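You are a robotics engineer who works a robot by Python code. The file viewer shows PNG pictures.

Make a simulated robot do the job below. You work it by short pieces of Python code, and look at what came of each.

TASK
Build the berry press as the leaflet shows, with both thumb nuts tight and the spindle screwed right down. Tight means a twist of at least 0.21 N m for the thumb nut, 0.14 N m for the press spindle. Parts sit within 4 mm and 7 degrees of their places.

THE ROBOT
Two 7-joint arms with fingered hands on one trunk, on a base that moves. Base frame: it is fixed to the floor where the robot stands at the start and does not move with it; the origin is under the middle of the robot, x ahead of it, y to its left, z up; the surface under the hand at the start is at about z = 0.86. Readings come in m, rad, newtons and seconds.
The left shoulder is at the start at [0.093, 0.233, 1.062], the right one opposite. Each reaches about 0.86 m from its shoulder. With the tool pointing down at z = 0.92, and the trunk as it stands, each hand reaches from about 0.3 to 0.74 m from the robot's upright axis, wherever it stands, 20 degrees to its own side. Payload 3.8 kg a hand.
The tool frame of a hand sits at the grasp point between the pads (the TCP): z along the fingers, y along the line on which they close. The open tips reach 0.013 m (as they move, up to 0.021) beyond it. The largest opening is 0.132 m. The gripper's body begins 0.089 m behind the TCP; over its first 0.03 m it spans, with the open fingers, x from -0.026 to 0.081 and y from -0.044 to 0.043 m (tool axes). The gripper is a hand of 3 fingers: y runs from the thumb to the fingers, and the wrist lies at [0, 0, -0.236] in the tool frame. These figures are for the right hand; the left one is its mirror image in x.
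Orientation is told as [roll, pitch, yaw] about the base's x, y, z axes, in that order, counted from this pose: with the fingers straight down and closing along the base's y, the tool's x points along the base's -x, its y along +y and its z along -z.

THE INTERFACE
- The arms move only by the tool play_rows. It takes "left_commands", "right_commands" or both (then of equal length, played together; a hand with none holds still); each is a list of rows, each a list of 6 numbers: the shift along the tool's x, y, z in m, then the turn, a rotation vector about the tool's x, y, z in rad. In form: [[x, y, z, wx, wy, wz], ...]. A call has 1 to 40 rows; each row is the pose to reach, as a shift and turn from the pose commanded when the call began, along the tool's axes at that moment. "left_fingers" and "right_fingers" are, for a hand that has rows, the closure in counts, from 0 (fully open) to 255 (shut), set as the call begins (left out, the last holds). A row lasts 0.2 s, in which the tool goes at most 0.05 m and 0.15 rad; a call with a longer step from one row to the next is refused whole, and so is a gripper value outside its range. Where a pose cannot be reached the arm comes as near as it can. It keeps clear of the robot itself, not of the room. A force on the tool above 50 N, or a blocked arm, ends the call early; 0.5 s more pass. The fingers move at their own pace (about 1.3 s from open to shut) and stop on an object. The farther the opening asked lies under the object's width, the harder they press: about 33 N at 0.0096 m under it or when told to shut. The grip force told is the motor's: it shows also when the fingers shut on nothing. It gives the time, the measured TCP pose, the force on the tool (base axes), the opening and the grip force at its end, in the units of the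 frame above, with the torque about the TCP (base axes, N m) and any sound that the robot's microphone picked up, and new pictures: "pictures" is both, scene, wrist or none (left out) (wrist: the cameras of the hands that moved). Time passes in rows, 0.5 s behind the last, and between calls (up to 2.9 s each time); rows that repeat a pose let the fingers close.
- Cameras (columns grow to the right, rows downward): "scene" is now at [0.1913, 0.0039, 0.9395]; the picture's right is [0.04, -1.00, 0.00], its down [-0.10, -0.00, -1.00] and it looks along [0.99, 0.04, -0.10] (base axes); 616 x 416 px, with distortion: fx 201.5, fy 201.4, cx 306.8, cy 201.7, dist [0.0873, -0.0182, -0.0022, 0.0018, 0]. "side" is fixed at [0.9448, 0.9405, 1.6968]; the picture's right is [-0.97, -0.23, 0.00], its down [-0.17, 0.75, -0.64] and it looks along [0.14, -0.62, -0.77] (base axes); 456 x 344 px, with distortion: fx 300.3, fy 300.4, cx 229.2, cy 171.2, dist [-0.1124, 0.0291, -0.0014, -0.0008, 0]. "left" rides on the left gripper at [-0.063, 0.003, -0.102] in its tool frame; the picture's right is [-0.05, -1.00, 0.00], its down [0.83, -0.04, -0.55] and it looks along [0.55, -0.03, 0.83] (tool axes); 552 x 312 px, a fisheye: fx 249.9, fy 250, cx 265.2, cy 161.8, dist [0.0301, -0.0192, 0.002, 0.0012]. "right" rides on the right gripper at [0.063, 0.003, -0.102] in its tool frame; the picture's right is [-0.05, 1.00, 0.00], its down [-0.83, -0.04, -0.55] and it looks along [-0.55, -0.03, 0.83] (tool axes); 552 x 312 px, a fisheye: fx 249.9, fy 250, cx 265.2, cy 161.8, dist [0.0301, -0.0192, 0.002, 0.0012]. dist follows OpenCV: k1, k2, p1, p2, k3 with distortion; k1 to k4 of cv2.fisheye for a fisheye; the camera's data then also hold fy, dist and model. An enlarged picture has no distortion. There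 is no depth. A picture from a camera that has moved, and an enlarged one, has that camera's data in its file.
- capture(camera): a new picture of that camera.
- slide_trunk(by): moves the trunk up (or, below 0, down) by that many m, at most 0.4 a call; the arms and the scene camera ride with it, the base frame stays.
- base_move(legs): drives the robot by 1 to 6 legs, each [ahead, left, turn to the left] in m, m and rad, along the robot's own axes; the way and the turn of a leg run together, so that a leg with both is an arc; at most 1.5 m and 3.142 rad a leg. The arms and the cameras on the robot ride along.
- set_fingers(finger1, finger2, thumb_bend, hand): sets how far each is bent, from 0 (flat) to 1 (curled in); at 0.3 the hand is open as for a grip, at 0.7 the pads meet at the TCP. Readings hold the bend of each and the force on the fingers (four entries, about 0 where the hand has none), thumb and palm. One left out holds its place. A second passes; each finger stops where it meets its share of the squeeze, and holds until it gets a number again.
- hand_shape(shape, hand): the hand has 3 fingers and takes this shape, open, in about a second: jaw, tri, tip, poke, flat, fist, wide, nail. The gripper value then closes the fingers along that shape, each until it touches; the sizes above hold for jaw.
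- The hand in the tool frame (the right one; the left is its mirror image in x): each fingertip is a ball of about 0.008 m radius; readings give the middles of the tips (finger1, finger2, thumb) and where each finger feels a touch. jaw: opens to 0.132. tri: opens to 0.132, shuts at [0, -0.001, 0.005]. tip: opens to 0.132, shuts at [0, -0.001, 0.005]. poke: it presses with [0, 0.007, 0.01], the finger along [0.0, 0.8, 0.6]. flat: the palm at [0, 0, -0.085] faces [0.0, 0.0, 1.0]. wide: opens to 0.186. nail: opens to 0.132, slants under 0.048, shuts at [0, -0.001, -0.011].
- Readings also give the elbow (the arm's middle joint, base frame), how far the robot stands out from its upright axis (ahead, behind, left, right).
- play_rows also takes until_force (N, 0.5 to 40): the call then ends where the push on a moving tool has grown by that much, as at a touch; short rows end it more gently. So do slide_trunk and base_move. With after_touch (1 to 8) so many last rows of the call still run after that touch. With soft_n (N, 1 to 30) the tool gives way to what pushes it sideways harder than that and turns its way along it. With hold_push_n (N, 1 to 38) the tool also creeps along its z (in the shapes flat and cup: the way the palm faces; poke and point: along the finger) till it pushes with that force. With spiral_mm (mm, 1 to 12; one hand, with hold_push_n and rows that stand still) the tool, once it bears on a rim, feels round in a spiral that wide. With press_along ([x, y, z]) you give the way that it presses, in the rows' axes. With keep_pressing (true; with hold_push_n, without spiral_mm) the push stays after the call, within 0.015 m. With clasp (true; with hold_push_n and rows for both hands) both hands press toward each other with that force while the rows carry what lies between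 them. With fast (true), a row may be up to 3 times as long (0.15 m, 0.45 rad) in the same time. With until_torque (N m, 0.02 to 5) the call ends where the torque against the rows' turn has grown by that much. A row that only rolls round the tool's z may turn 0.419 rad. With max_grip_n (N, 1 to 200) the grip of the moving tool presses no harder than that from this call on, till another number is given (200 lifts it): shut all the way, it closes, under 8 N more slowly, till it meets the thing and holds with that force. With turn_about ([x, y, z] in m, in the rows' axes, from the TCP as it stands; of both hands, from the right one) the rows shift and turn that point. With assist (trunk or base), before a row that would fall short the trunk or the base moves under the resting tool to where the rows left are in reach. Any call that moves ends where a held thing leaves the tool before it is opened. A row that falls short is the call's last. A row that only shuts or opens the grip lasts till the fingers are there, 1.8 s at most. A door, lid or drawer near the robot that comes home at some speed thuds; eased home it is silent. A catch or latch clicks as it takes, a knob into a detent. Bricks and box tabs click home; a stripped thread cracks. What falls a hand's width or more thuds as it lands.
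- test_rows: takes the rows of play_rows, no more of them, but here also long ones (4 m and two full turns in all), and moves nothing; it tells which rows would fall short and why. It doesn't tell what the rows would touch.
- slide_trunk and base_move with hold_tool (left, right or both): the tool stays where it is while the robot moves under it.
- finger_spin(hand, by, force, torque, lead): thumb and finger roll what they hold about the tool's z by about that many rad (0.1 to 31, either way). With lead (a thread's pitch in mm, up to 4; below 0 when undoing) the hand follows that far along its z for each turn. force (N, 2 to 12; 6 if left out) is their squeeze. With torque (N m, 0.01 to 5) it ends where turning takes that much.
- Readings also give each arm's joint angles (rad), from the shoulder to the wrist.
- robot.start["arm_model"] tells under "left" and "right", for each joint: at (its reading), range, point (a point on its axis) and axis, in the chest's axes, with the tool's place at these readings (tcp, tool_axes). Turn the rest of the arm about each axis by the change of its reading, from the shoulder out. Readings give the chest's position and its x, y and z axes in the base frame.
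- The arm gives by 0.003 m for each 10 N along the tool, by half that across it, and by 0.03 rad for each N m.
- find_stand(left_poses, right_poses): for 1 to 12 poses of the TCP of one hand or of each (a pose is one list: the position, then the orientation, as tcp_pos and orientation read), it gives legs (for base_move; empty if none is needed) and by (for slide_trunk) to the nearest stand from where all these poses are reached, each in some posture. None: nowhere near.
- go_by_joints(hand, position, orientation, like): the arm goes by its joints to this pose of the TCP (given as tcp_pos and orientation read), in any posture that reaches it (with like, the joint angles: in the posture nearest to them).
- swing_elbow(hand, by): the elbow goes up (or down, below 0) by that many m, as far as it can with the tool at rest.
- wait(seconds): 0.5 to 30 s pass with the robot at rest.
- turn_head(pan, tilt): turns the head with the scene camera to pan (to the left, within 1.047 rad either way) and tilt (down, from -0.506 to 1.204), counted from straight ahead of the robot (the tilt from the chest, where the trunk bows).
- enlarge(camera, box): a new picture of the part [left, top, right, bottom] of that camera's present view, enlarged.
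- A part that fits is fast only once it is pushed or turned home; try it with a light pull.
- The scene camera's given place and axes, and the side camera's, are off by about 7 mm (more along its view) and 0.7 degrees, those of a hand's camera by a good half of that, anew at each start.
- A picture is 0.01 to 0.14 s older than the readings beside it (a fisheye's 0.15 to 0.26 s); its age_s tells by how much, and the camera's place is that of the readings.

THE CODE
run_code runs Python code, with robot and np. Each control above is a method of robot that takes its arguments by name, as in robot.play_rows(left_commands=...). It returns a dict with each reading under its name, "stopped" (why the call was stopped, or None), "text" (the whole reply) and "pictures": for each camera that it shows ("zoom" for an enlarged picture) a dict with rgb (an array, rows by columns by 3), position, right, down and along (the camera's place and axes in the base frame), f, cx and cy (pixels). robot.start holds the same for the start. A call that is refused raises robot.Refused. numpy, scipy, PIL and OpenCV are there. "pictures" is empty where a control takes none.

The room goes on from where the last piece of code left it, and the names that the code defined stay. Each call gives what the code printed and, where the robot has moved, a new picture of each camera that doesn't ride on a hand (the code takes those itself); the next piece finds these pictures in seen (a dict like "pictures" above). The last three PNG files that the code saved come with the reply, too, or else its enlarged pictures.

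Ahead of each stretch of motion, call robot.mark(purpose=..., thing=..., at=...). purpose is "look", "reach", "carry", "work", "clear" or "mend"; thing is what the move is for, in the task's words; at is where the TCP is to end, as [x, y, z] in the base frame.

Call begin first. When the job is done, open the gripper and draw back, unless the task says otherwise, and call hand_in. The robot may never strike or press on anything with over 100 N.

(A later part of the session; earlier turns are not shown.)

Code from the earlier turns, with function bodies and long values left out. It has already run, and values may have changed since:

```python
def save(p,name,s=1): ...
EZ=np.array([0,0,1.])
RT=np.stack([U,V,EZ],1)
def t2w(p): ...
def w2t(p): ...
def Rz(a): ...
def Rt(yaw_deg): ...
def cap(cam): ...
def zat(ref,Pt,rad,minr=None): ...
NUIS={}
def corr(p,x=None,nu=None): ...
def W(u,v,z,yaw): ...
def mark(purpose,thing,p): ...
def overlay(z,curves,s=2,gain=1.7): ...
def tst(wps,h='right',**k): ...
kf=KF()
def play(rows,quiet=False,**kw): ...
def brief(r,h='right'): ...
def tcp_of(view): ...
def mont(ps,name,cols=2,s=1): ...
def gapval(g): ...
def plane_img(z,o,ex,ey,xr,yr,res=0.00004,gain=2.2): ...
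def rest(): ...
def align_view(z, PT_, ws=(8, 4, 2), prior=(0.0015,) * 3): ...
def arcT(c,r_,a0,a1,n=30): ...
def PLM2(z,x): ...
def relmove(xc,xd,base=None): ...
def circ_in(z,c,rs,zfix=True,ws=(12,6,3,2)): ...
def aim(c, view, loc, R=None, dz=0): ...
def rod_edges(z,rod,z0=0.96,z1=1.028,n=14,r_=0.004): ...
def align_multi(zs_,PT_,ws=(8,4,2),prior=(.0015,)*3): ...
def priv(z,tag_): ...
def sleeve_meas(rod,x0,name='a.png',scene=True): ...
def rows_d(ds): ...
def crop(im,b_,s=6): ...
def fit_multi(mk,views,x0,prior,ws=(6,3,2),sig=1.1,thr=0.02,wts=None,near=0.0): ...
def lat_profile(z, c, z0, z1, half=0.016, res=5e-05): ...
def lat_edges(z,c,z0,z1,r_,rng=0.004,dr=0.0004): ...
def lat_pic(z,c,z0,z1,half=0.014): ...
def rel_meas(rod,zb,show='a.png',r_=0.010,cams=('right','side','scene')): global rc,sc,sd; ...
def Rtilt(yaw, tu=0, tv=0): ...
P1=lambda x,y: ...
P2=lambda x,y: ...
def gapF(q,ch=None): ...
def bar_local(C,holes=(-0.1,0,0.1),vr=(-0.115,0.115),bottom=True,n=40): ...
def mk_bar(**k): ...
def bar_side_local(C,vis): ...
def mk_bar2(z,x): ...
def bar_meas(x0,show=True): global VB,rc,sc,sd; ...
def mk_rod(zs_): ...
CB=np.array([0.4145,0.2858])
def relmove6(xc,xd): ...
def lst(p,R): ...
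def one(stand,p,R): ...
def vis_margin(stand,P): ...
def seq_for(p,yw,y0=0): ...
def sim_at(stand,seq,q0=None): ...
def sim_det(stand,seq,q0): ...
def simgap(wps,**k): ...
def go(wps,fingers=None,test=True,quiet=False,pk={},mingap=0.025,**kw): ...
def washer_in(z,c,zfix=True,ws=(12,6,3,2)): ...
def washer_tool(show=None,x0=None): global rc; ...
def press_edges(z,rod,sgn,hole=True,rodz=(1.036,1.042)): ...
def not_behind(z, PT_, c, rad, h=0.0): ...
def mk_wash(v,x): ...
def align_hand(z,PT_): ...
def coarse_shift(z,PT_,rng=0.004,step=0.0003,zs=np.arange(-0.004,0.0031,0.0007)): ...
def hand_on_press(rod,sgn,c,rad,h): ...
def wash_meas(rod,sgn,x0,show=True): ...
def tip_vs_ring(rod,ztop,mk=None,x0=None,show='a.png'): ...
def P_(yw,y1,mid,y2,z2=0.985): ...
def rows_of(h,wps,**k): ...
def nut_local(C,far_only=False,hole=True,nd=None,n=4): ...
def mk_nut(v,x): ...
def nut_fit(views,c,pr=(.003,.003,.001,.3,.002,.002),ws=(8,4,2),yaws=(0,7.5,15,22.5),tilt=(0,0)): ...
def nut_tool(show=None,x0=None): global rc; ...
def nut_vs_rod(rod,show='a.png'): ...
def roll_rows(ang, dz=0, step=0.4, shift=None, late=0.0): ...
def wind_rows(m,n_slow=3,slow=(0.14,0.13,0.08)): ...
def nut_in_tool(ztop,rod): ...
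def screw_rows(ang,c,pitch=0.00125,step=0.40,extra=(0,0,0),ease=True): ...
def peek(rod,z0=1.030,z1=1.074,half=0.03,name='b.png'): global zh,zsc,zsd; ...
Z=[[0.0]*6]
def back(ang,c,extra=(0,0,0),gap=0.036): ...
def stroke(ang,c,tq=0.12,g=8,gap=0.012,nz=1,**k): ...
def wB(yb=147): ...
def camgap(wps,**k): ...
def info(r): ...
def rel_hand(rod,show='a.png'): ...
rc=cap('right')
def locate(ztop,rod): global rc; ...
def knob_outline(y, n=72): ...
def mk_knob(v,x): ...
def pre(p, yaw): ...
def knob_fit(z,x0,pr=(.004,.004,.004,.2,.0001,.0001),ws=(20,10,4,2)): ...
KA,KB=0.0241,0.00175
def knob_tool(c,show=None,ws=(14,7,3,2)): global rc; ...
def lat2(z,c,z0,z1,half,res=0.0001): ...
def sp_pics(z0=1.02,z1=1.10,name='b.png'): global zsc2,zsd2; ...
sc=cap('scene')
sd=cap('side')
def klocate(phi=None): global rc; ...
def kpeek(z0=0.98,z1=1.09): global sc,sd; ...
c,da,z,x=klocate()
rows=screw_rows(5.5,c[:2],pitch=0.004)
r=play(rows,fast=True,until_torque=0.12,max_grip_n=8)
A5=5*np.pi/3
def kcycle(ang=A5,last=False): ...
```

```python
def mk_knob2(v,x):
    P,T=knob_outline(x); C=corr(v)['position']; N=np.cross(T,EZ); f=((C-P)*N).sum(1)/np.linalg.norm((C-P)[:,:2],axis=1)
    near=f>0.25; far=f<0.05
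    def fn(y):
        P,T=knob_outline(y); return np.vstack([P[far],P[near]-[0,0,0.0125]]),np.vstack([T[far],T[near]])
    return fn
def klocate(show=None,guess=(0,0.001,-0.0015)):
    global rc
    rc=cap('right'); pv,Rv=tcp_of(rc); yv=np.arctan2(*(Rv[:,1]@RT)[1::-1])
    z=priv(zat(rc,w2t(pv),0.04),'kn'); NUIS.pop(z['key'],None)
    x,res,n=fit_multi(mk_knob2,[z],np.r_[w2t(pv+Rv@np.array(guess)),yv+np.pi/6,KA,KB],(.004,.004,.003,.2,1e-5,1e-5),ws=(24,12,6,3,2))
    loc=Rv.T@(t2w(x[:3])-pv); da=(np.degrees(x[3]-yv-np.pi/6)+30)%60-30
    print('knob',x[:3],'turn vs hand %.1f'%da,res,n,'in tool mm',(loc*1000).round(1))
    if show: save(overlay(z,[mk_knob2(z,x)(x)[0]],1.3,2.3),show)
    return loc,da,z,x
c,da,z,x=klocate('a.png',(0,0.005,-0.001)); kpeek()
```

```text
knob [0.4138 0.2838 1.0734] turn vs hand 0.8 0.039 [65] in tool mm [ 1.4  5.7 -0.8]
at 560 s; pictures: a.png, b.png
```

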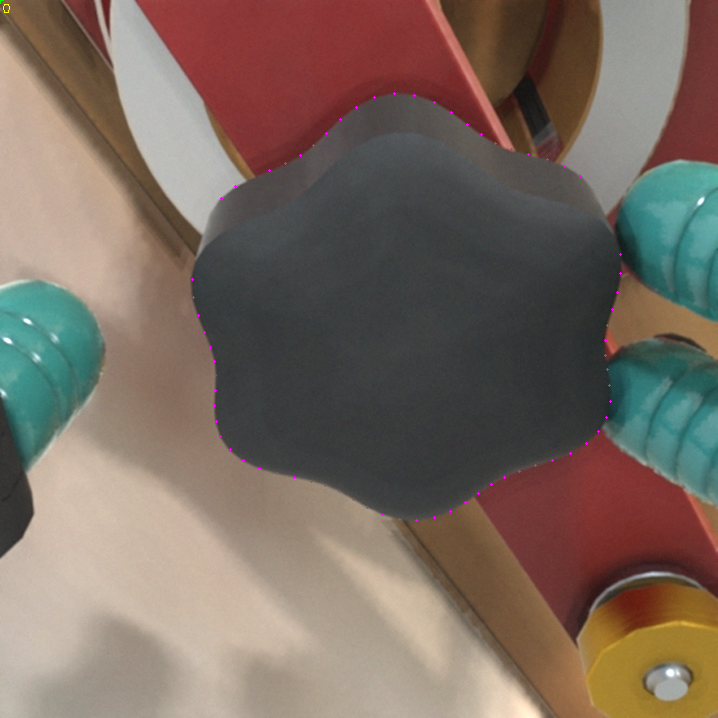

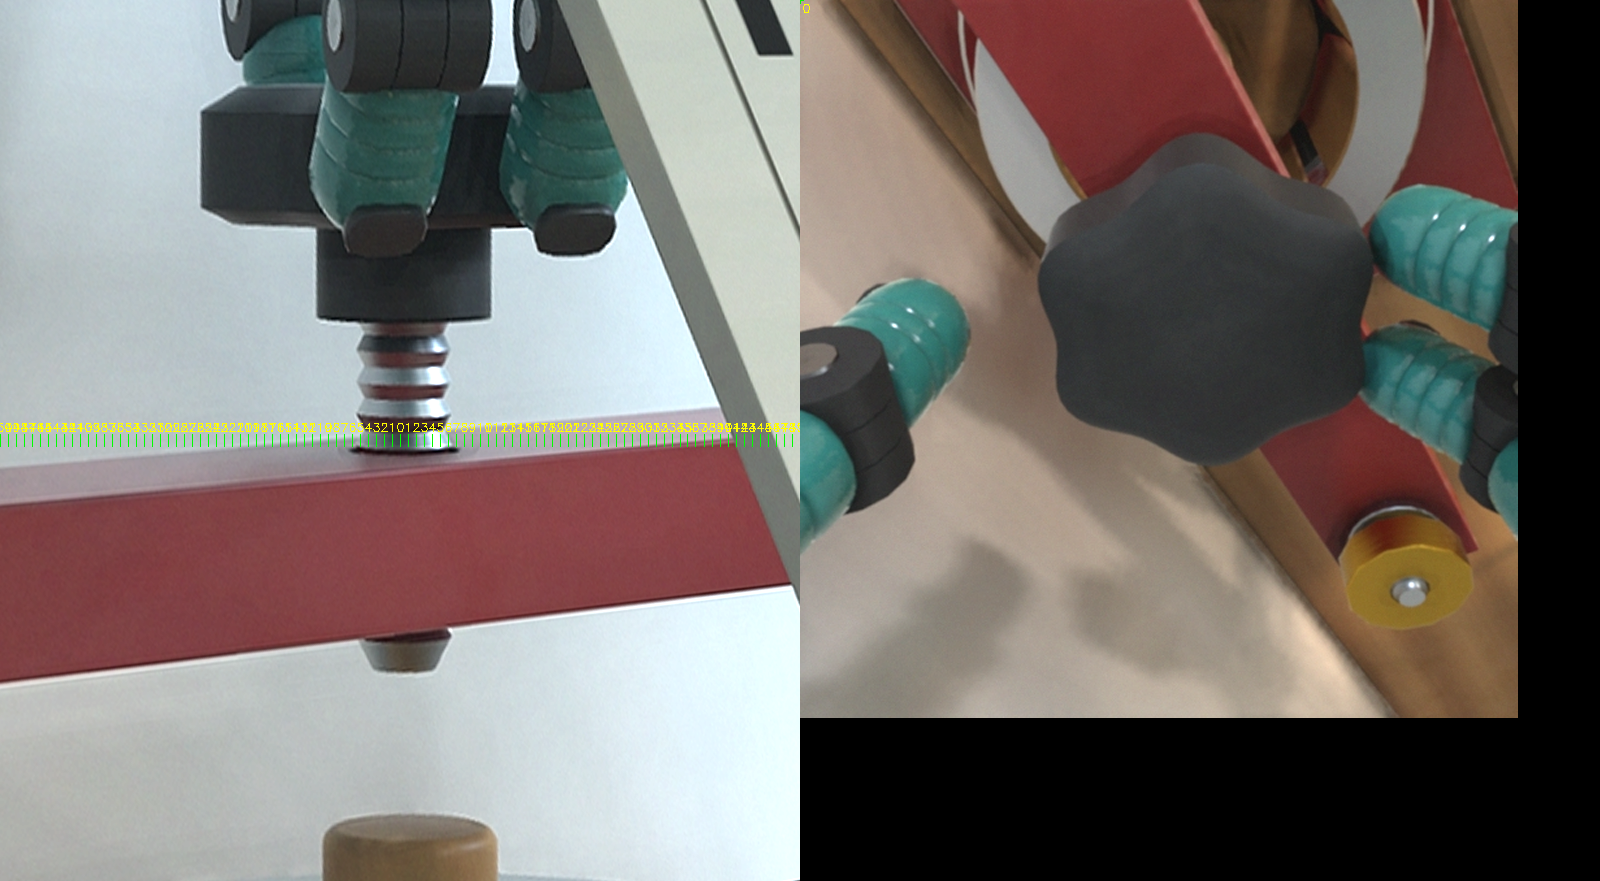

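```python
CK=np.array([-0.0002,0.0008,-0.0014]); d=c-CK
r=play([[float(a) for a in (*(d*k),0,0,0)] for k in (0.6,1)])
c,da,z,x=klocate(); assert np.linalg.norm(c[:2])<0.0025 and abs(c[2]+0.0014)<0.003
r=stroke(A5,c[:2],tq=0.10,gap=0.036,nz=2,pitch=0.004); assert r['stopped'] is None
def kcycle(ang=A5,last=False):
    c,da,z,x=klocate(); assert np.linalg.norm(c[:2])<0.003 and abs(c[2]+0.0014)<0.003 and abs(da)<8
    ex=np.r_[np.clip(CK[:2]-c[:2],-0.0008,0.0008),np.clip(c[2]+0.0014,-0.001,0.001)]
    r=back(A5+np.radians(np.clip(da,-3,3)),c[:2],ex,gap=0.060); assert r['stopped'] is None
    c,da,z,x=klocate(); assert np.linalg.norm(c[:2])<0.0028 and abs(c[2]+0.0014)<0.003 and abs(da)<8
    if last: return c
    r=stroke(ang,c[:2],tq=0.10,gap=0.036,nz=2,pitch=0.004); assert r['stopped'] is None
kcycle(); kpeek()
```

```text
t=560.3 tcp [0.4158 0.2851 1.0731] ori [-0.3 -0.1 62.3] F [-0.1 -0.5  0.1] Tq [-0.03  0.04  0.  ] gap 0.0598 grip 0.0 elb z 1.291 q7 -2.46 leaf 0.168
   cmdT [0.4162 0.2842 1.0735] innov mm [-0.6  1.1 -0.5] mrad [ 0.4  0.2 -0.5]
knob [0.4158 0.2854 1.0752] turn vs hand 0.8 0.039 [70] in tool mm [-0.4  1.1 -2. ]
t=564.9 tcp [0.417  0.2863 1.0702] ori [ -0.1   0.2 122.1] F [ 2.5 -0.1  1.8] Tq [0.02 0.01 0.04] gap 0.0421 grip 7.2 elb z 1.320 q7 2.71 leaf 0.188
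   cmdT [0.4166 0.2855 1.0701] innov mm [ 0.   0.9 -0.5] mrad [-2.   2.5 -2.6]
   mean F None tips [[12.4, 27.9, 4.2], [-12.1, 28.0, 4.8], [0.5, -31.2, 4.0]] ff [3.2, 3.0, 0.0, 0.1, 7.6, 0.1] [0.349, -5.76]
knob [0.416  0.285  1.0727] turn vs hand 2.3 0.04 [58] in tool mm [ 0.   0.8 -2.4]
t=569.2 tcp [0.4149 0.2837 1.0702] ori [-0.2 -0.1 64.8] F [ 0.4 -0.3  0.5] Tq [0. 0. 0.] gap 0.0595 grip 0.1 elb z 1.289 q7 -2.50 leaf 0.167
   cmdT [0.4162 0.2844 1.0709] innov mm [-1.7 -0.9 -0.9] mrad [1.8 1.4 4.7]
knob [0.4155 0.2836 1.0751] turn vs hand 0.4 0.037 [70] in tool mm [-0.  -0.2 -2.7]
t=573.7 tcp [0.4166 0.2851 1.0677] ori [ -0.3   0.2 124.4] F [ 1.6  1.8 -0.8] Tq [0.02 0.03 0.03] gap 0.0422 grip 7.8 elb z 1.322 q7 2.67 leaf 0.187
   cmdT [0.4163 0.2843 1.0676] innov mm [0.  0.6 0.4] mrad [ 1.9 -2.  -2.4]
   mean F None tips [[12.1, 27.1, 4.7], [-12.1, 27.2, 4.6], [-0.4, -31.6, 4.0]] ff [2.6, 3.1, 0.0, 0.0, 7.8, 0.0] [0.349, -5.76]
at 574 s; pictures: scene, side, b.png
```

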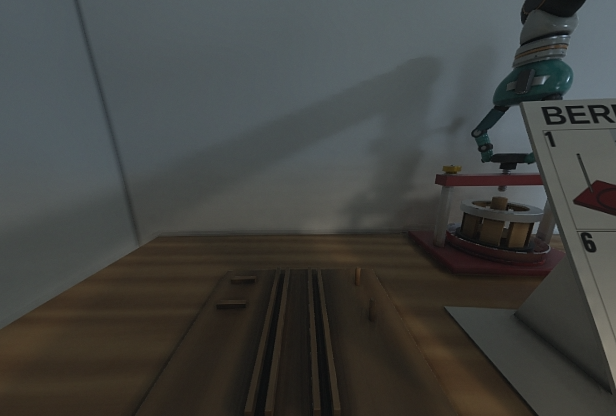

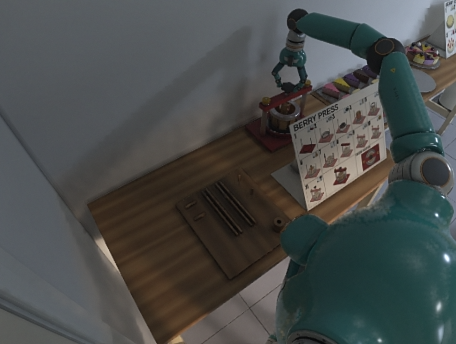

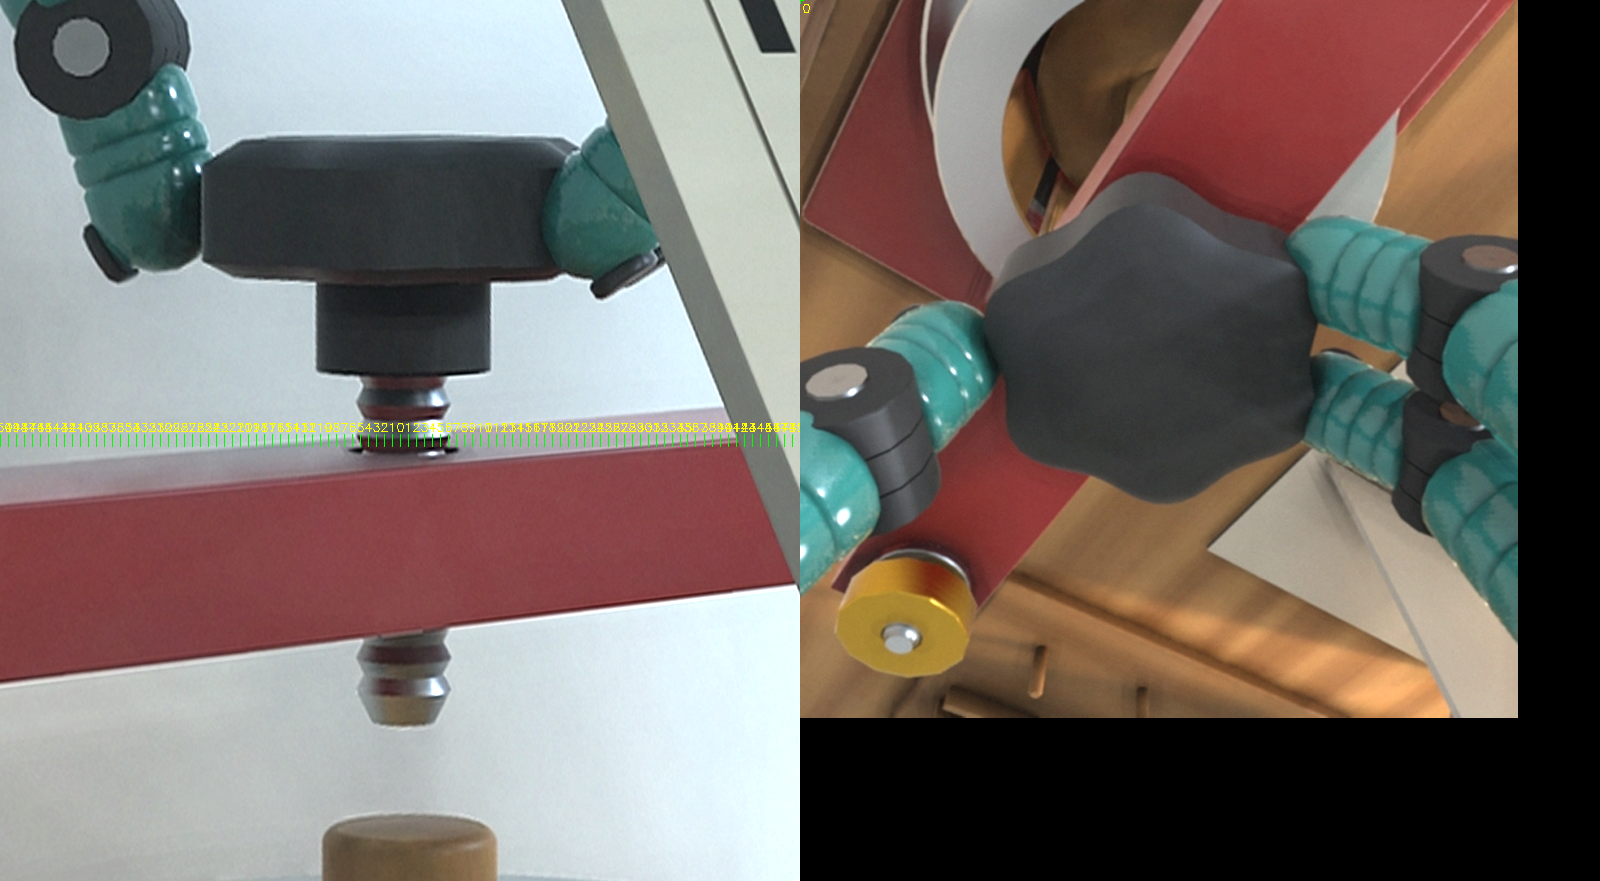

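```python
CK=np.array([-0.0002,0.0005,-0.0024])
def kcycle(ang=A5,last=False):
    c,da,z,x=klocate(); assert np.linalg.norm(c[:2])<0.003 and abs(c[2]-CK[2])<0.003 and abs(da)<8
    ex=np.r_[np.clip(CK[:2]-c[:2],-0.0008,0.0008),np.clip(c[2]-CK[2],-0.0006,0.0006)]
    r=back(A5+np.radians(np.clip(da,-3,3))*0.5,c[:2],ex,gap=0.060); assert r['stopped'] is None
    c,da,z,x=klocate(); assert np.linalg.norm(c[:2])<0.0028 and abs(c[2]-CK[2])<0.003 and abs(da)<8
    if last: return c
    r=stroke(ang,c[:2],tq=0.10,gap=0.036,nz=2,pitch=0.004); assert r['stopped'] is None
kcycle(); kcycle(); kpeek()
```

```text
knob [0.4162 0.2852 1.0692] turn vs hand 1.2 0.037 [56] in tool mm [-0.3 -0.  -1.2]
t=578.0 tcp [0.4154 0.2836 1.0668] ori [-0.3  0.1 65.2] F [-0.1 -0.3 -0.6] Tq [ 0.01 -0.01 -0.02] gap 0.0602 grip 0.1 elb z 1.288 q7 -2.51 leaf 0.164
   cmdT [0.4164 0.2841 1.067 ] innov mm [-1.2 -0.5 -0.2] mrad [-2.8 -0.   0.6]
knob [0.4146 0.2847 1.0689] turn vs hand 1.1 0.039 [70] in tool mm [-0.8  1.  -2.3]
t=582.7 tcp [0.4162 0.2854 1.0634] ori [  0.2   0.1 125.2] F [-0.4 -2.4  0. ] Tq [-0.01 -0.01  0.06] gap 0.0426 grip 8.1 elb z 1.318 q7 2.66 leaf 0.184
   cmdT [0.4169 0.2852 1.0636] innov mm [-0.8  0.6 -0.3] mrad [-2.9  7.1  1.3]
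   mean F None tips [[11.6, 26.9, 4.5], [-11.7, 28.3, 5.3], [-0.4, -31.3, 4.7]] ff [3.6, 4.2, 0.0, 0.1, 5.4, 0.0] [0.349, -5.76]
knob [0.4155 0.2848 1.0651] turn vs hand 3.8 0.039 [56] in tool mm [-1.3  0.3 -2.2]
t=587.6 tcp [0.417  0.2843 1.0641] ori [-0.2 -0.  66.7] F [-0.7  1.2  0.5] Tq [ 0.01 -0.   -0.01] gap 0.0595 grip 0.0 elb z 1.288 q7 -2.53 leaf 0.162
   cmdT [0.4164 0.2853 1.0635] innov mm [ 0.8 -1.2  0.7] mrad [0.4 1.1 1.1]
knob [0.4144 0.2823 1.0662] turn vs hand 2.3 0.039 [71] in tool mm [ 1.3  0.2 -2.8]
t=592.1 tcp [0.4164 0.2857 1.0609] ori [ -0.5   0.2 126.6] F [4.3 1.5 0.2] Tq [-0.02  0.05  0.04] gap 0.0409 grip 7.9 elb z 1.315 q7 2.65 leaf 0.181
   cmdT [0.4151 0.2854 1.0602] innov mm [0.7 0.2 0.7] mrad [ 3.9 -4.5 -1.2]
   mean F None tips [[12.4, 27.9, 5.2], [-12.0, 26.9, 4.8], [0.0, -30.8, 3.0]] ff [3.5, 2.6, 0.1, 0.0, 8.8, 0.0] [0.349, -5.585]
at 592 s; pictures: scene, side, b.png
```

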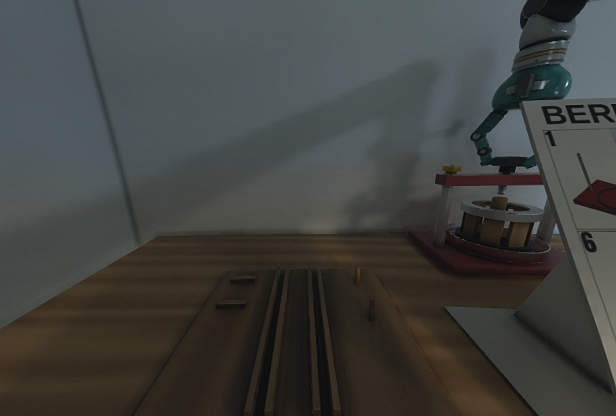

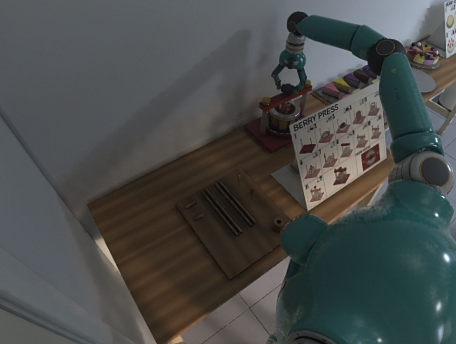

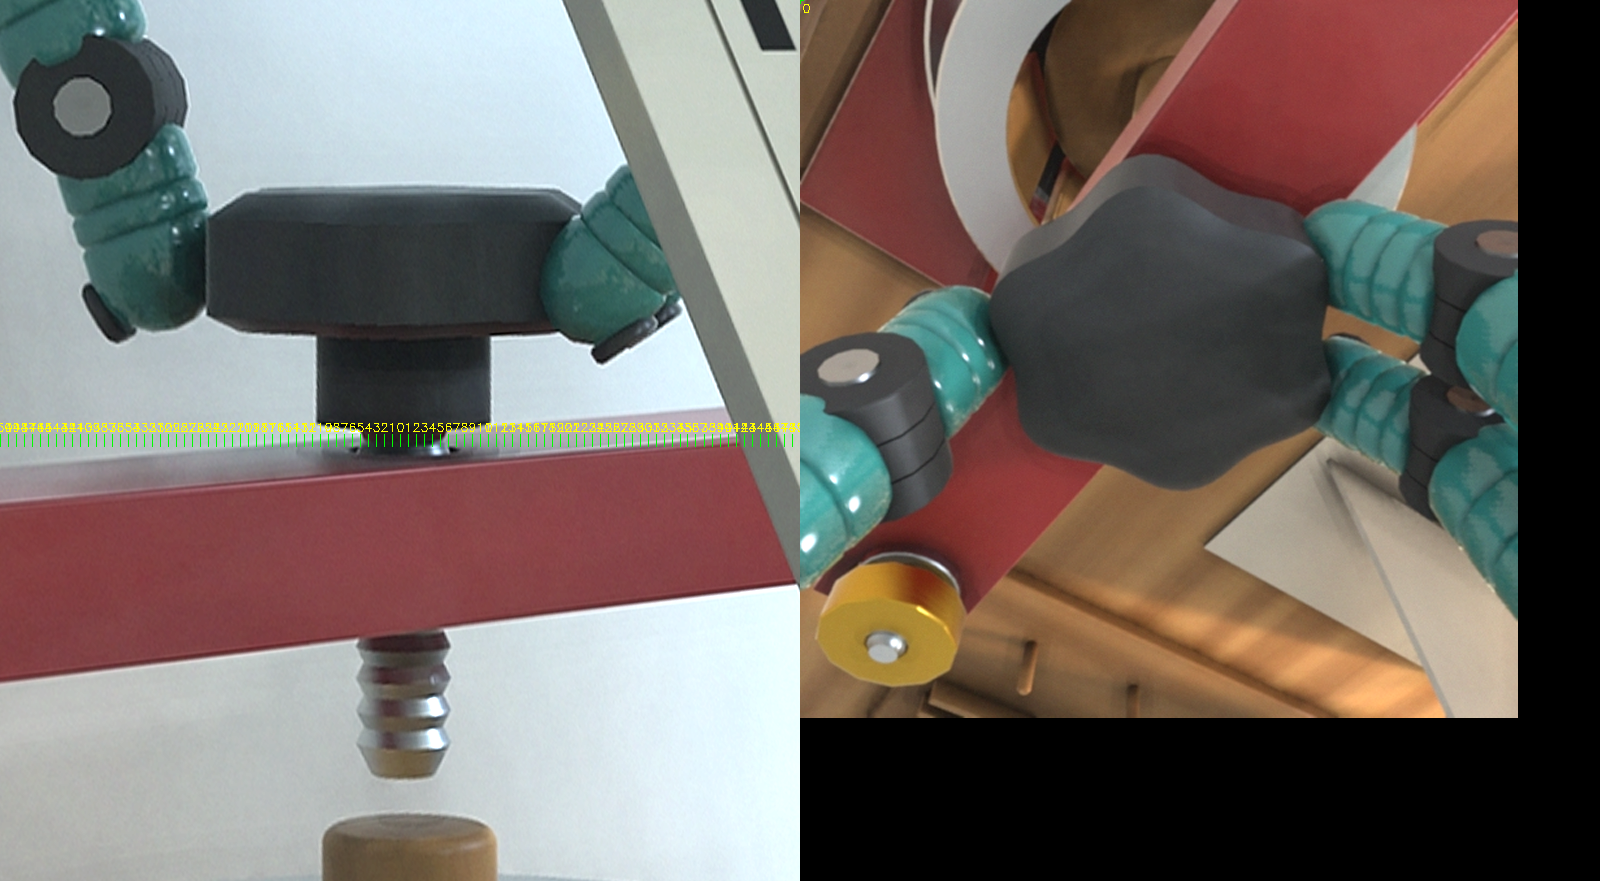

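```python
kcycle(4.25)
sc=cap('scene'); zc=zat(sc,[CB[0],CB[1],1.036],0.03)
save(lat_pic(zc,CB,1.024,1.06,0.02),'a.png')
```

```text
knob [0.4154 0.2836 1.0621] turn vs hand 4.3 0.043 [57] in tool mm [ 0.6  0.1 -2.2]
t=597.1 tcp [0.4142 0.2832 1.0605] ori [-0.  -0.1 68.6] F [-0.3  0.3  1.2] Tq [-0.02  0.01  0.  ] gap 0.0599 grip 0.1 elb z 1.283 q7 -2.56 leaf 0.158
   cmdT [0.4156 0.2844 1.0601] innov mm [-1.6 -1.3  0.5] mrad [1.8 4.  7. ]
knob [0.4156 0.2839 1.0625] turn vs hand 4.7 0.04 [70] in tool mm [-1.4 -0.6 -2.6]
t=601.0 tcp [0.4181 0.2849 1.0575] ori [  -0.2    0.2 -175.4] F [ 0.7  2.8 -0.5] Tq [ 0.01 -0.01  0.04] gap 0.0405 grip 8.0 elb z 1.307 q7 1.65 leaf 0.174
   cmdT [0.418  0.2849 1.0574] innov mm [-0.  -0.5  0.3] mrad [ 5.   0.1 -2.2]
   mean F None tips [[12.4, 26.5, 5.0], [-12.1, 27.7, 4.0], [0.1, -29.5, 4.2]] ff [2.2, 3.1, 0.1, 0.0, 6.8, 0.0] [1.396, -4.712]
at 601 s; pictures: scene, side, a.png
```

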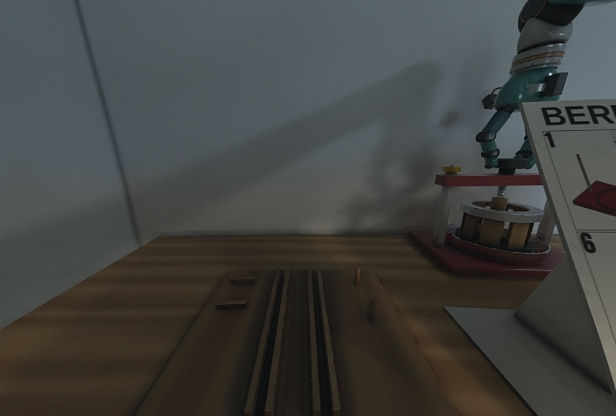

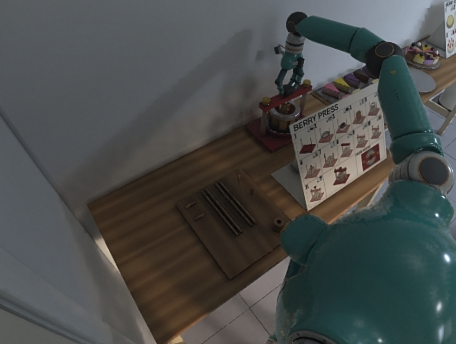

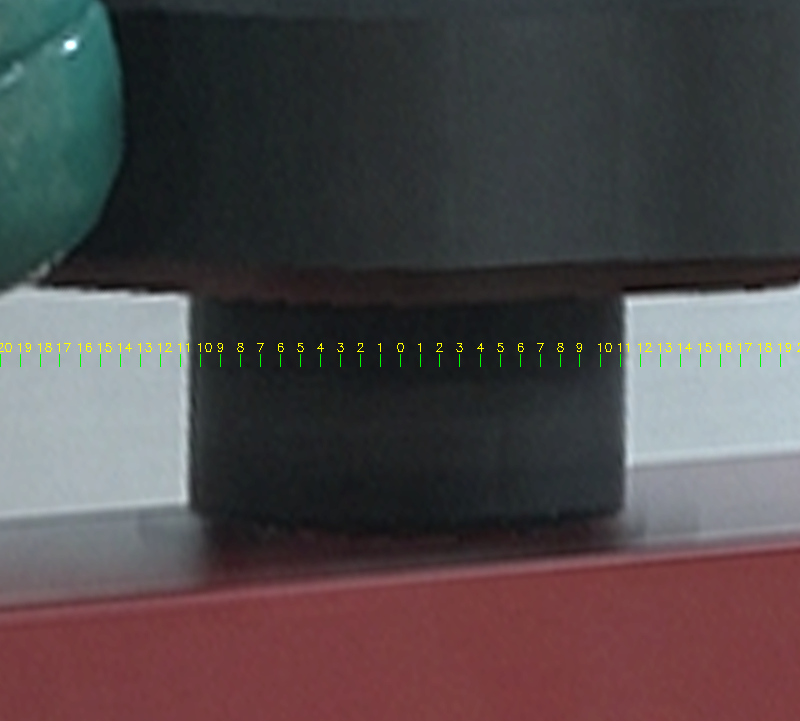

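```python
c,da,z,x=klocate()
cc=np.r_[np.clip(c[:2],-0.0015,0.0015),0]
rows=Z+[[float(a) for a in (*(cc-Rz(t)@cc+[0,0,0.004*min(t,0.8)/(2*np.pi)]),0,0,t)] for t in np.r_[0.1,0.22,0.34,0.46,0.56,np.arange(0.62,1.27,0.05)]]
r=play(rows,right_fingers=gapval(0.032),max_grip_n=16,until_torque=0.18); info(r); r=rest(); brief(r)
sc=cap('scene'); zc=zat(sc,[CB[0],CB[1],1.036],0.03)
save(lat_pic(zc,CB,1.024,1.06,0.02),'a.png')
```

```text
knob [0.4172 0.2848 1.058 ] turn vs hand 8.7 0.035 [54] in tool mm [-2.5 -0.5 -1.2]
t=604.9 tcp [0.4178 0.2824 1.0564] ori [ -0.2   0.3 135.6] F [1.  0.2 0.5] Tq [-0.02 -0.01  0.12] gap 0.0401 grip 16.2 elb z 1.312 q7 2.48 leaf 0.177
   > stopped in row 13 (right hand): the torque grew by the amount asked; the commanded pose is now the measured one
   cmdT [0.4172 0.2837 1.0568] innov mm [ 0.6 -1.5 -0.5] mrad [-1.4 -1.9  1.2]
   mean F None tips [[12.4, 24.5, 4.3], [-11.9, 27.3, 4.9], [0.1, -29.1, 3.8]] ff [6.9, 8.3, 0.0, 0.0, 13.6, 0.0] [0.524, -5.585]
t=605.4 tcp [0.4178 0.2824 1.0564] ori [ -0.2   0.3 135.6] F [ 1.5  0.3 -0.2] Tq [ 0.01 -0.01  0.08] gap 0.0401 grip 15.6 elb z 1.313 q7 2.48 leaf 0.178
at 605 s; pictures: scene, side, a.png
```

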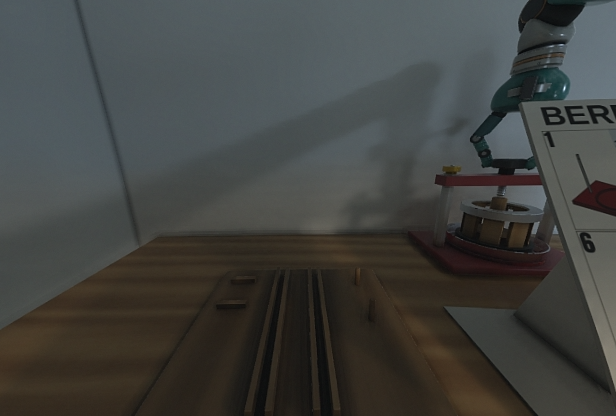

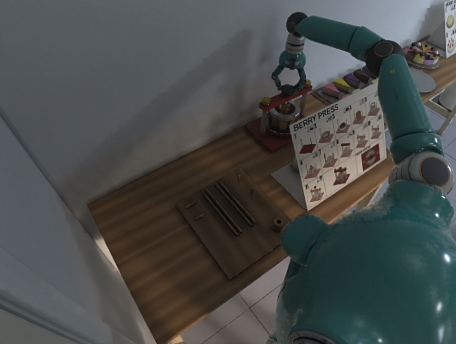

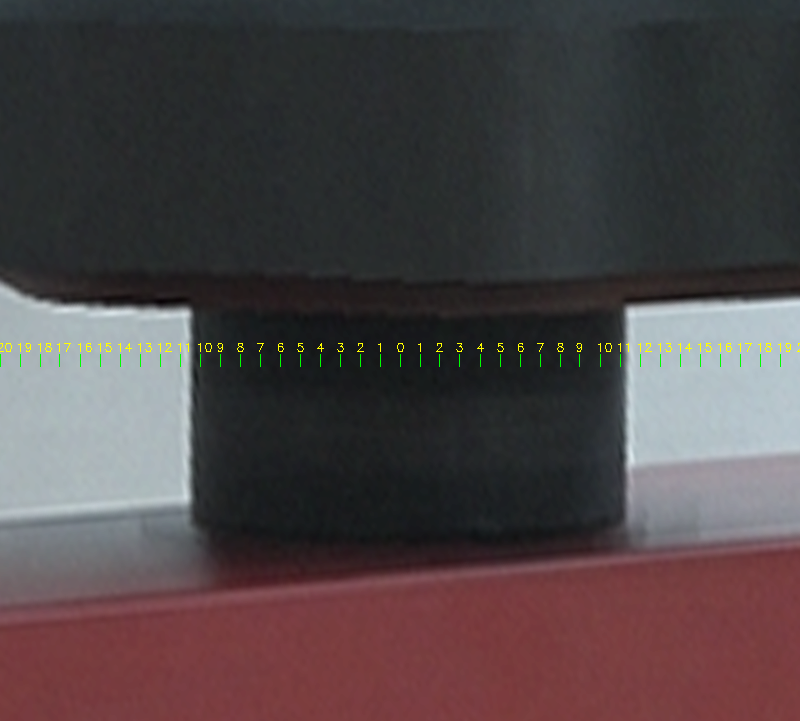

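```python
r=play([[0,0,0,0,0,a] for a in (0.025,0.05,0.07,0.07)],until_torque=0.2); info(r); r=rest(); brief(r)
kpeek()
```

```text
KF reset [-0.0013 -0.0013  0.0057 -0.004  -0.008   0.0099]
t=606.7 tcp [0.4179 0.2819 1.0586] ori [ -0.6   0.4 132.1] F [  5.4   1.3 -13. ] Tq [-0.02 -0.03  0.18] gap 0.0388 grip 15.9 elb z 1.313 q7 2.55 leaf 0.181
   cmdT [0.4171 0.2817 1.0625] innov mm [-0.1 -1.8  5.7] mrad [ 2.4 -8.6  9.9]
   mean F None tips [[11.9, 23.8, 5.4], [-11.9, 27.3, 4.9], [0.1, -29.1, 3.8]] ff [6.7, 6.1, 0.0, 0.1, 13.7, 0.0] [0.524, -5.585]
t=607.2 tcp [0.4179 0.2819 1.0586] ori [ -0.6   0.4 132.1] F [  5.7   1.  -12.1] Tq [ 0.03 -0.04  0.13] gap 0.0388 grip 16.2 elb z 1.313 q7 2.55 leaf 0.181
at 607 s; pictures: scene, side, b.png
```

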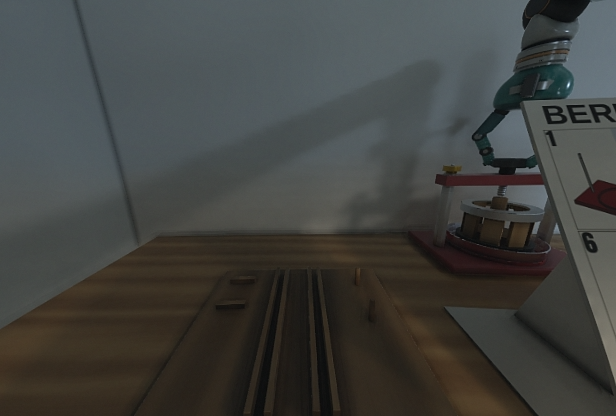

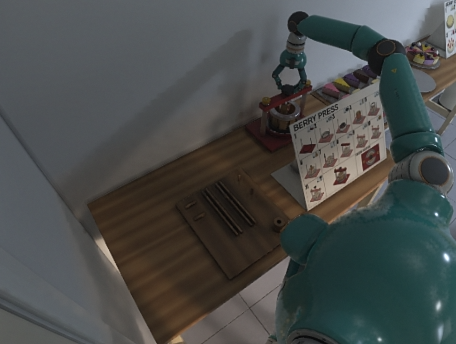

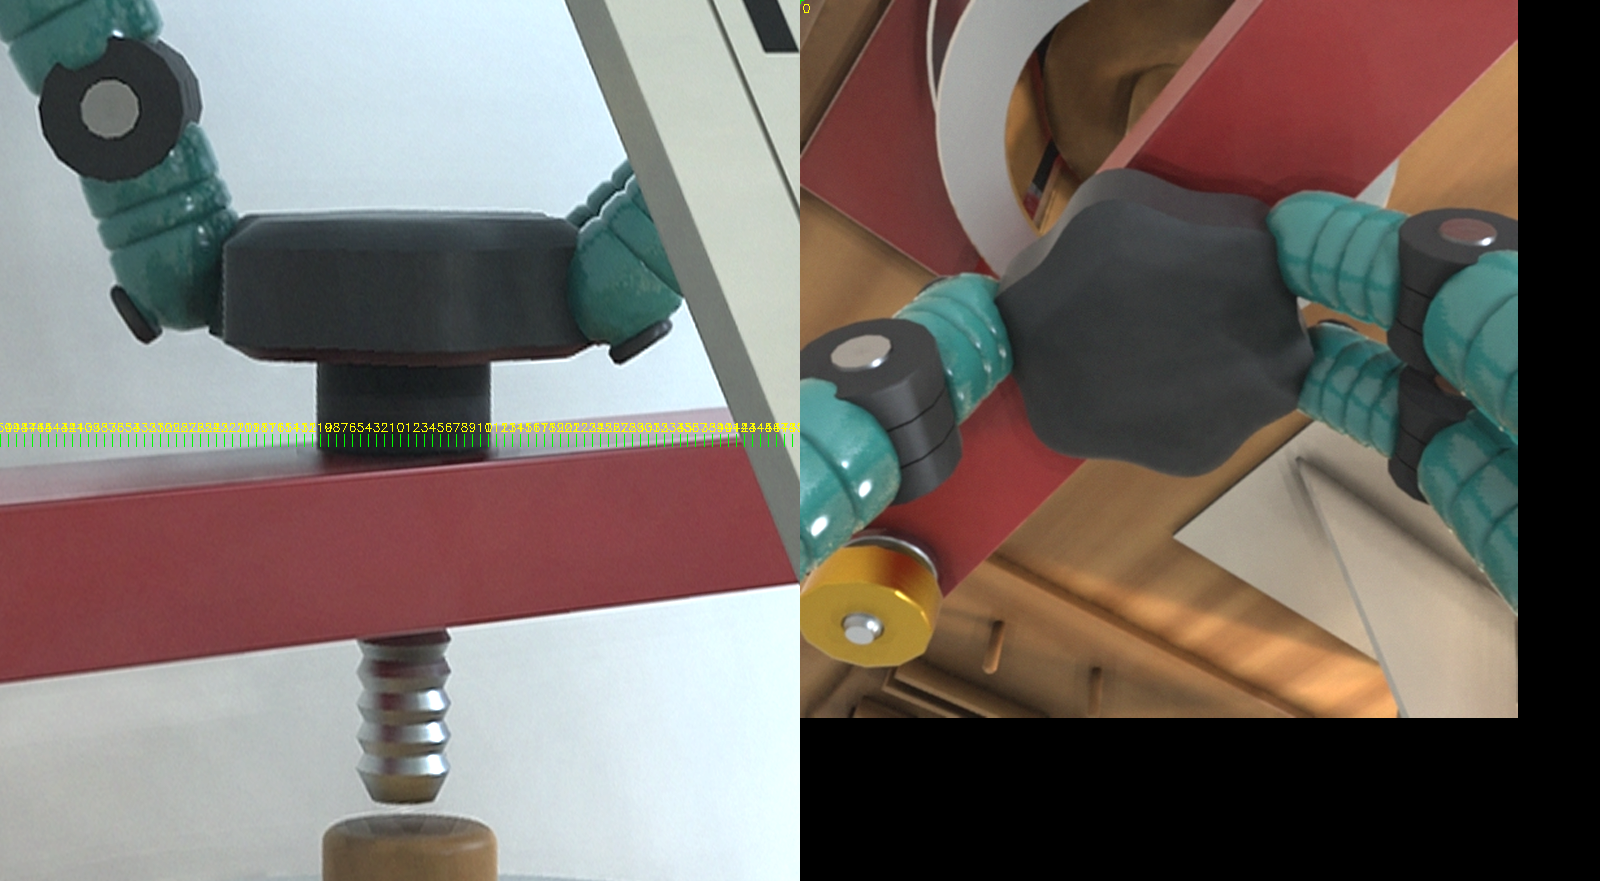

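```python
r=play(rows_d([(0.0006,0.0001,-0.003),(0.001,0.0002,-0.005),(0.001,0.0002,-0.005)]),right_fingers=gapval(0.028),max_grip_n=24); info(r)
c,da,z,x=klocate(); print(r['right_ft_torque'])
```

```text
t=608.0 tcp [0.4179 0.2819 1.0583] ori [ -0.6   0.5 131.9] F [ 3.2  0.5 -2.8] Tq [-0.03  0.02  0.18] gap 0.0378 grip 24.7 elb z 1.315 q7 2.55 leaf 0.181
   cmdT [0.4179 0.2819 1.058 ] innov mm [-0.6 -0.1  1.8] mrad [-1.5 -1.3 -3. ]
   mean F None tips [[11.9, 23.8, 5.4], [-11.9, 27.3, 4.9], [-0.3, -28.5, 4.8]] ff [10.4, 11.2, 0.0, 0.1, 20.7, 0.1] [0.524, -5.585]
knob [0.4165 0.284  1.0587] turn vs hand 13.5 0.042 [52] in tool mm [-3.6 -0.8 -0.1]
[-0.01, 0.03, 0.18]
at 608 s; pictures: scene, side, 1931_zoom.png
```

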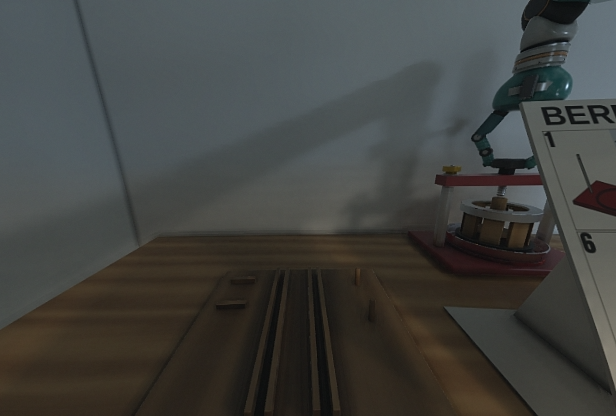

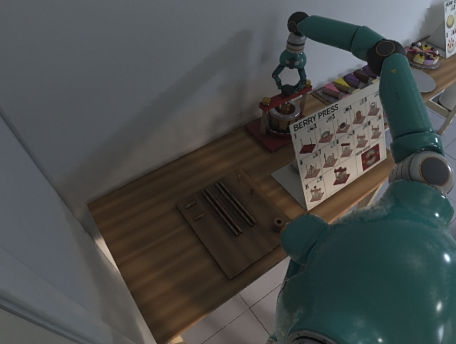

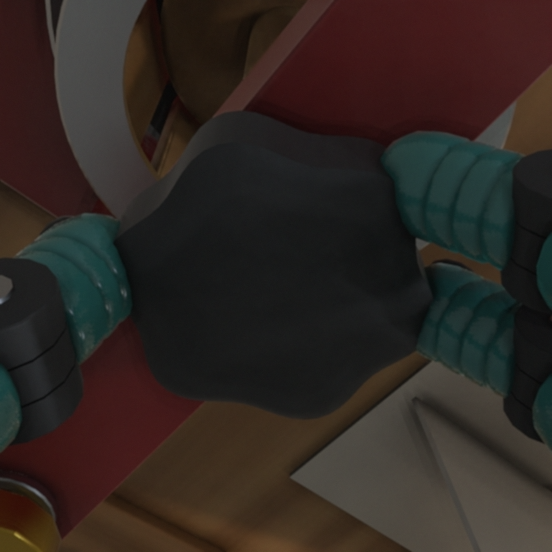

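```python
cc=np.r_[c[:2],0]
r=play([[float(a) for a in (*(cc-Rz(t)@cc),0,0,t)] for t in (0.02,0.04,0.04)]); r=rest(); brief(r)
c,da,z,x=klocate(); kpeek()
```

```text
t=608.6 tcp [0.4179 0.2819 1.0583] ori [ -0.6   0.6 130. ] F [1.9 0.4 0.1] Tq [0.   0.   0.23] gap 0.0378 grip 24.0 elb z 1.315 q7 2.58 leaf 0.181
   cmdT [0.4177 0.2818 1.0581] innov mm [-0.1  0.   0.3] mrad [-2.3 -1.5  4. ]
t=609.1 tcp [0.4179 0.2819 1.0583] ori [ -0.6   0.6 130. ] F [3.8 0.6 0. ] Tq [-0.03 -0.04  0.24] gap 0.0378 grip 23.7 elb z 1.315 q7 2.58 leaf 0.180
knob [0.4162 0.2851 1.0586] turn vs hand 13.8 0.042 [52] in tool mm [-3.6 -0.7 -0.3]
at 609 s; pictures: scene, side, b.png
```

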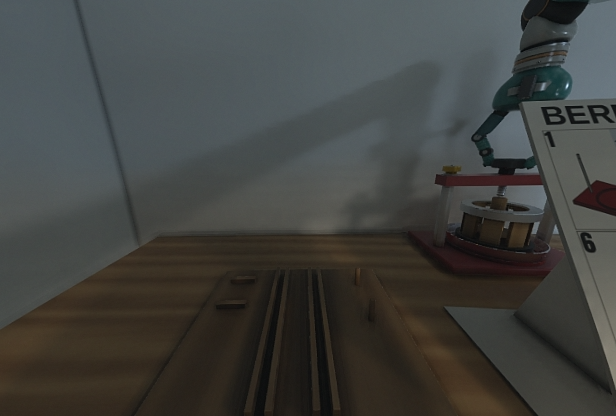

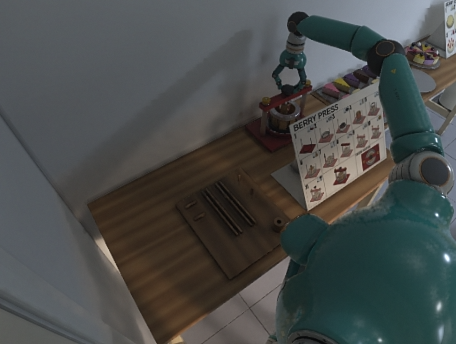

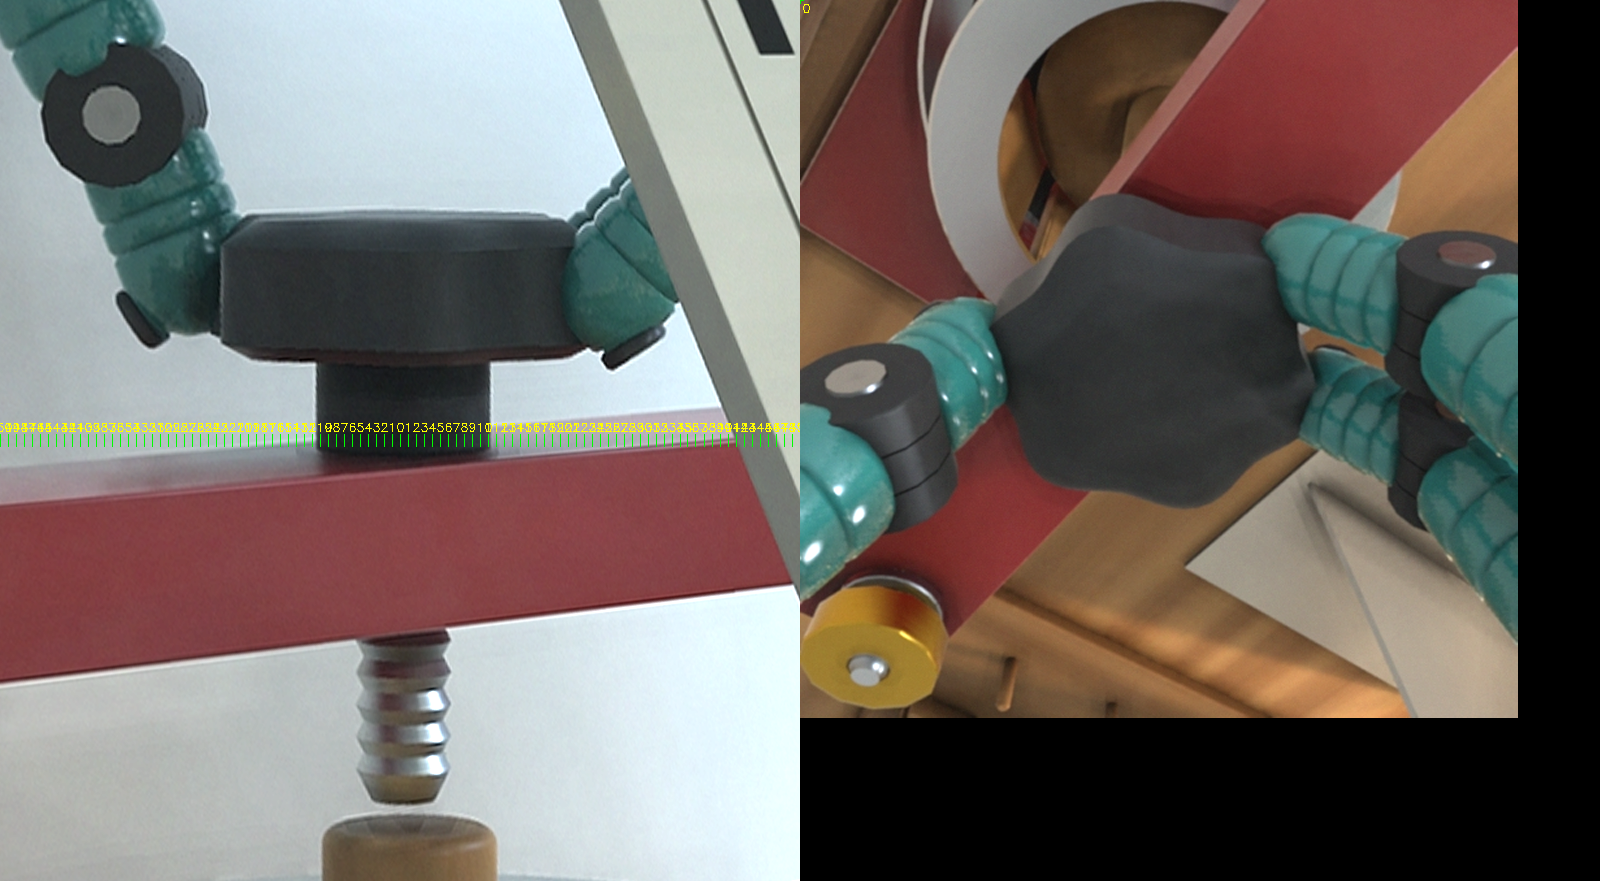

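```python
p=w2t(kf.p); Rg=Rt(130)
wps1=[W(p[0],p[1],1.085,130),W(0.405,0.31,1.125,131)]
wps2=[W(0.36,0.47,1.15,150),W(0.32,0.60,1.14,170)]
print(tst(wps1+wps2),simgap(wps1+wps2),camgap(wps1+wps2))
assert simgap(wps1+wps2)[0]>0.04 and camgap(wps1+wps2)>0.04
mark('clear','press spindle',[0.32,0.60,1.14])
r=play(Z*2+rows_of('right',wps1+wps2,blend=0.02),right_fingers=gapval(0.085))
sc=cap('scene'); sd=cap('side')
zc=zat(sd,[0.4145,0.286,0.98],0.17); zd=zat(sc,[0.4145,0.286,0.97],0.15)
mont([overlay(zc,[],2,1.7),overlay(zd,[],1.5,1.8)],'a.png',2)
```

```text
every row is in reach (np.float64(0.095), array([ 2.204 ,  0.9437, -1.8826,  1.367 ,  2.2001, -1.4804,  2.6862])) 0.183
t=613.0 tcp [0.3228 0.6028 1.1429] ori [  0.2   0.2 169.3] F [-0.2  0.4 -0.3] Tq [0.02 0.01 0.04] gap 0.0828 grip 0.0 elb z 1.388 q7 2.69 leaf 0.165
   cmdT [0.3212 0.6007 1.1405] innov mm [2.8 2.8 2.9] mrad [ -3.7  -3.4 -12.6]
at 613 s; pictures: scene, side, a.png
```

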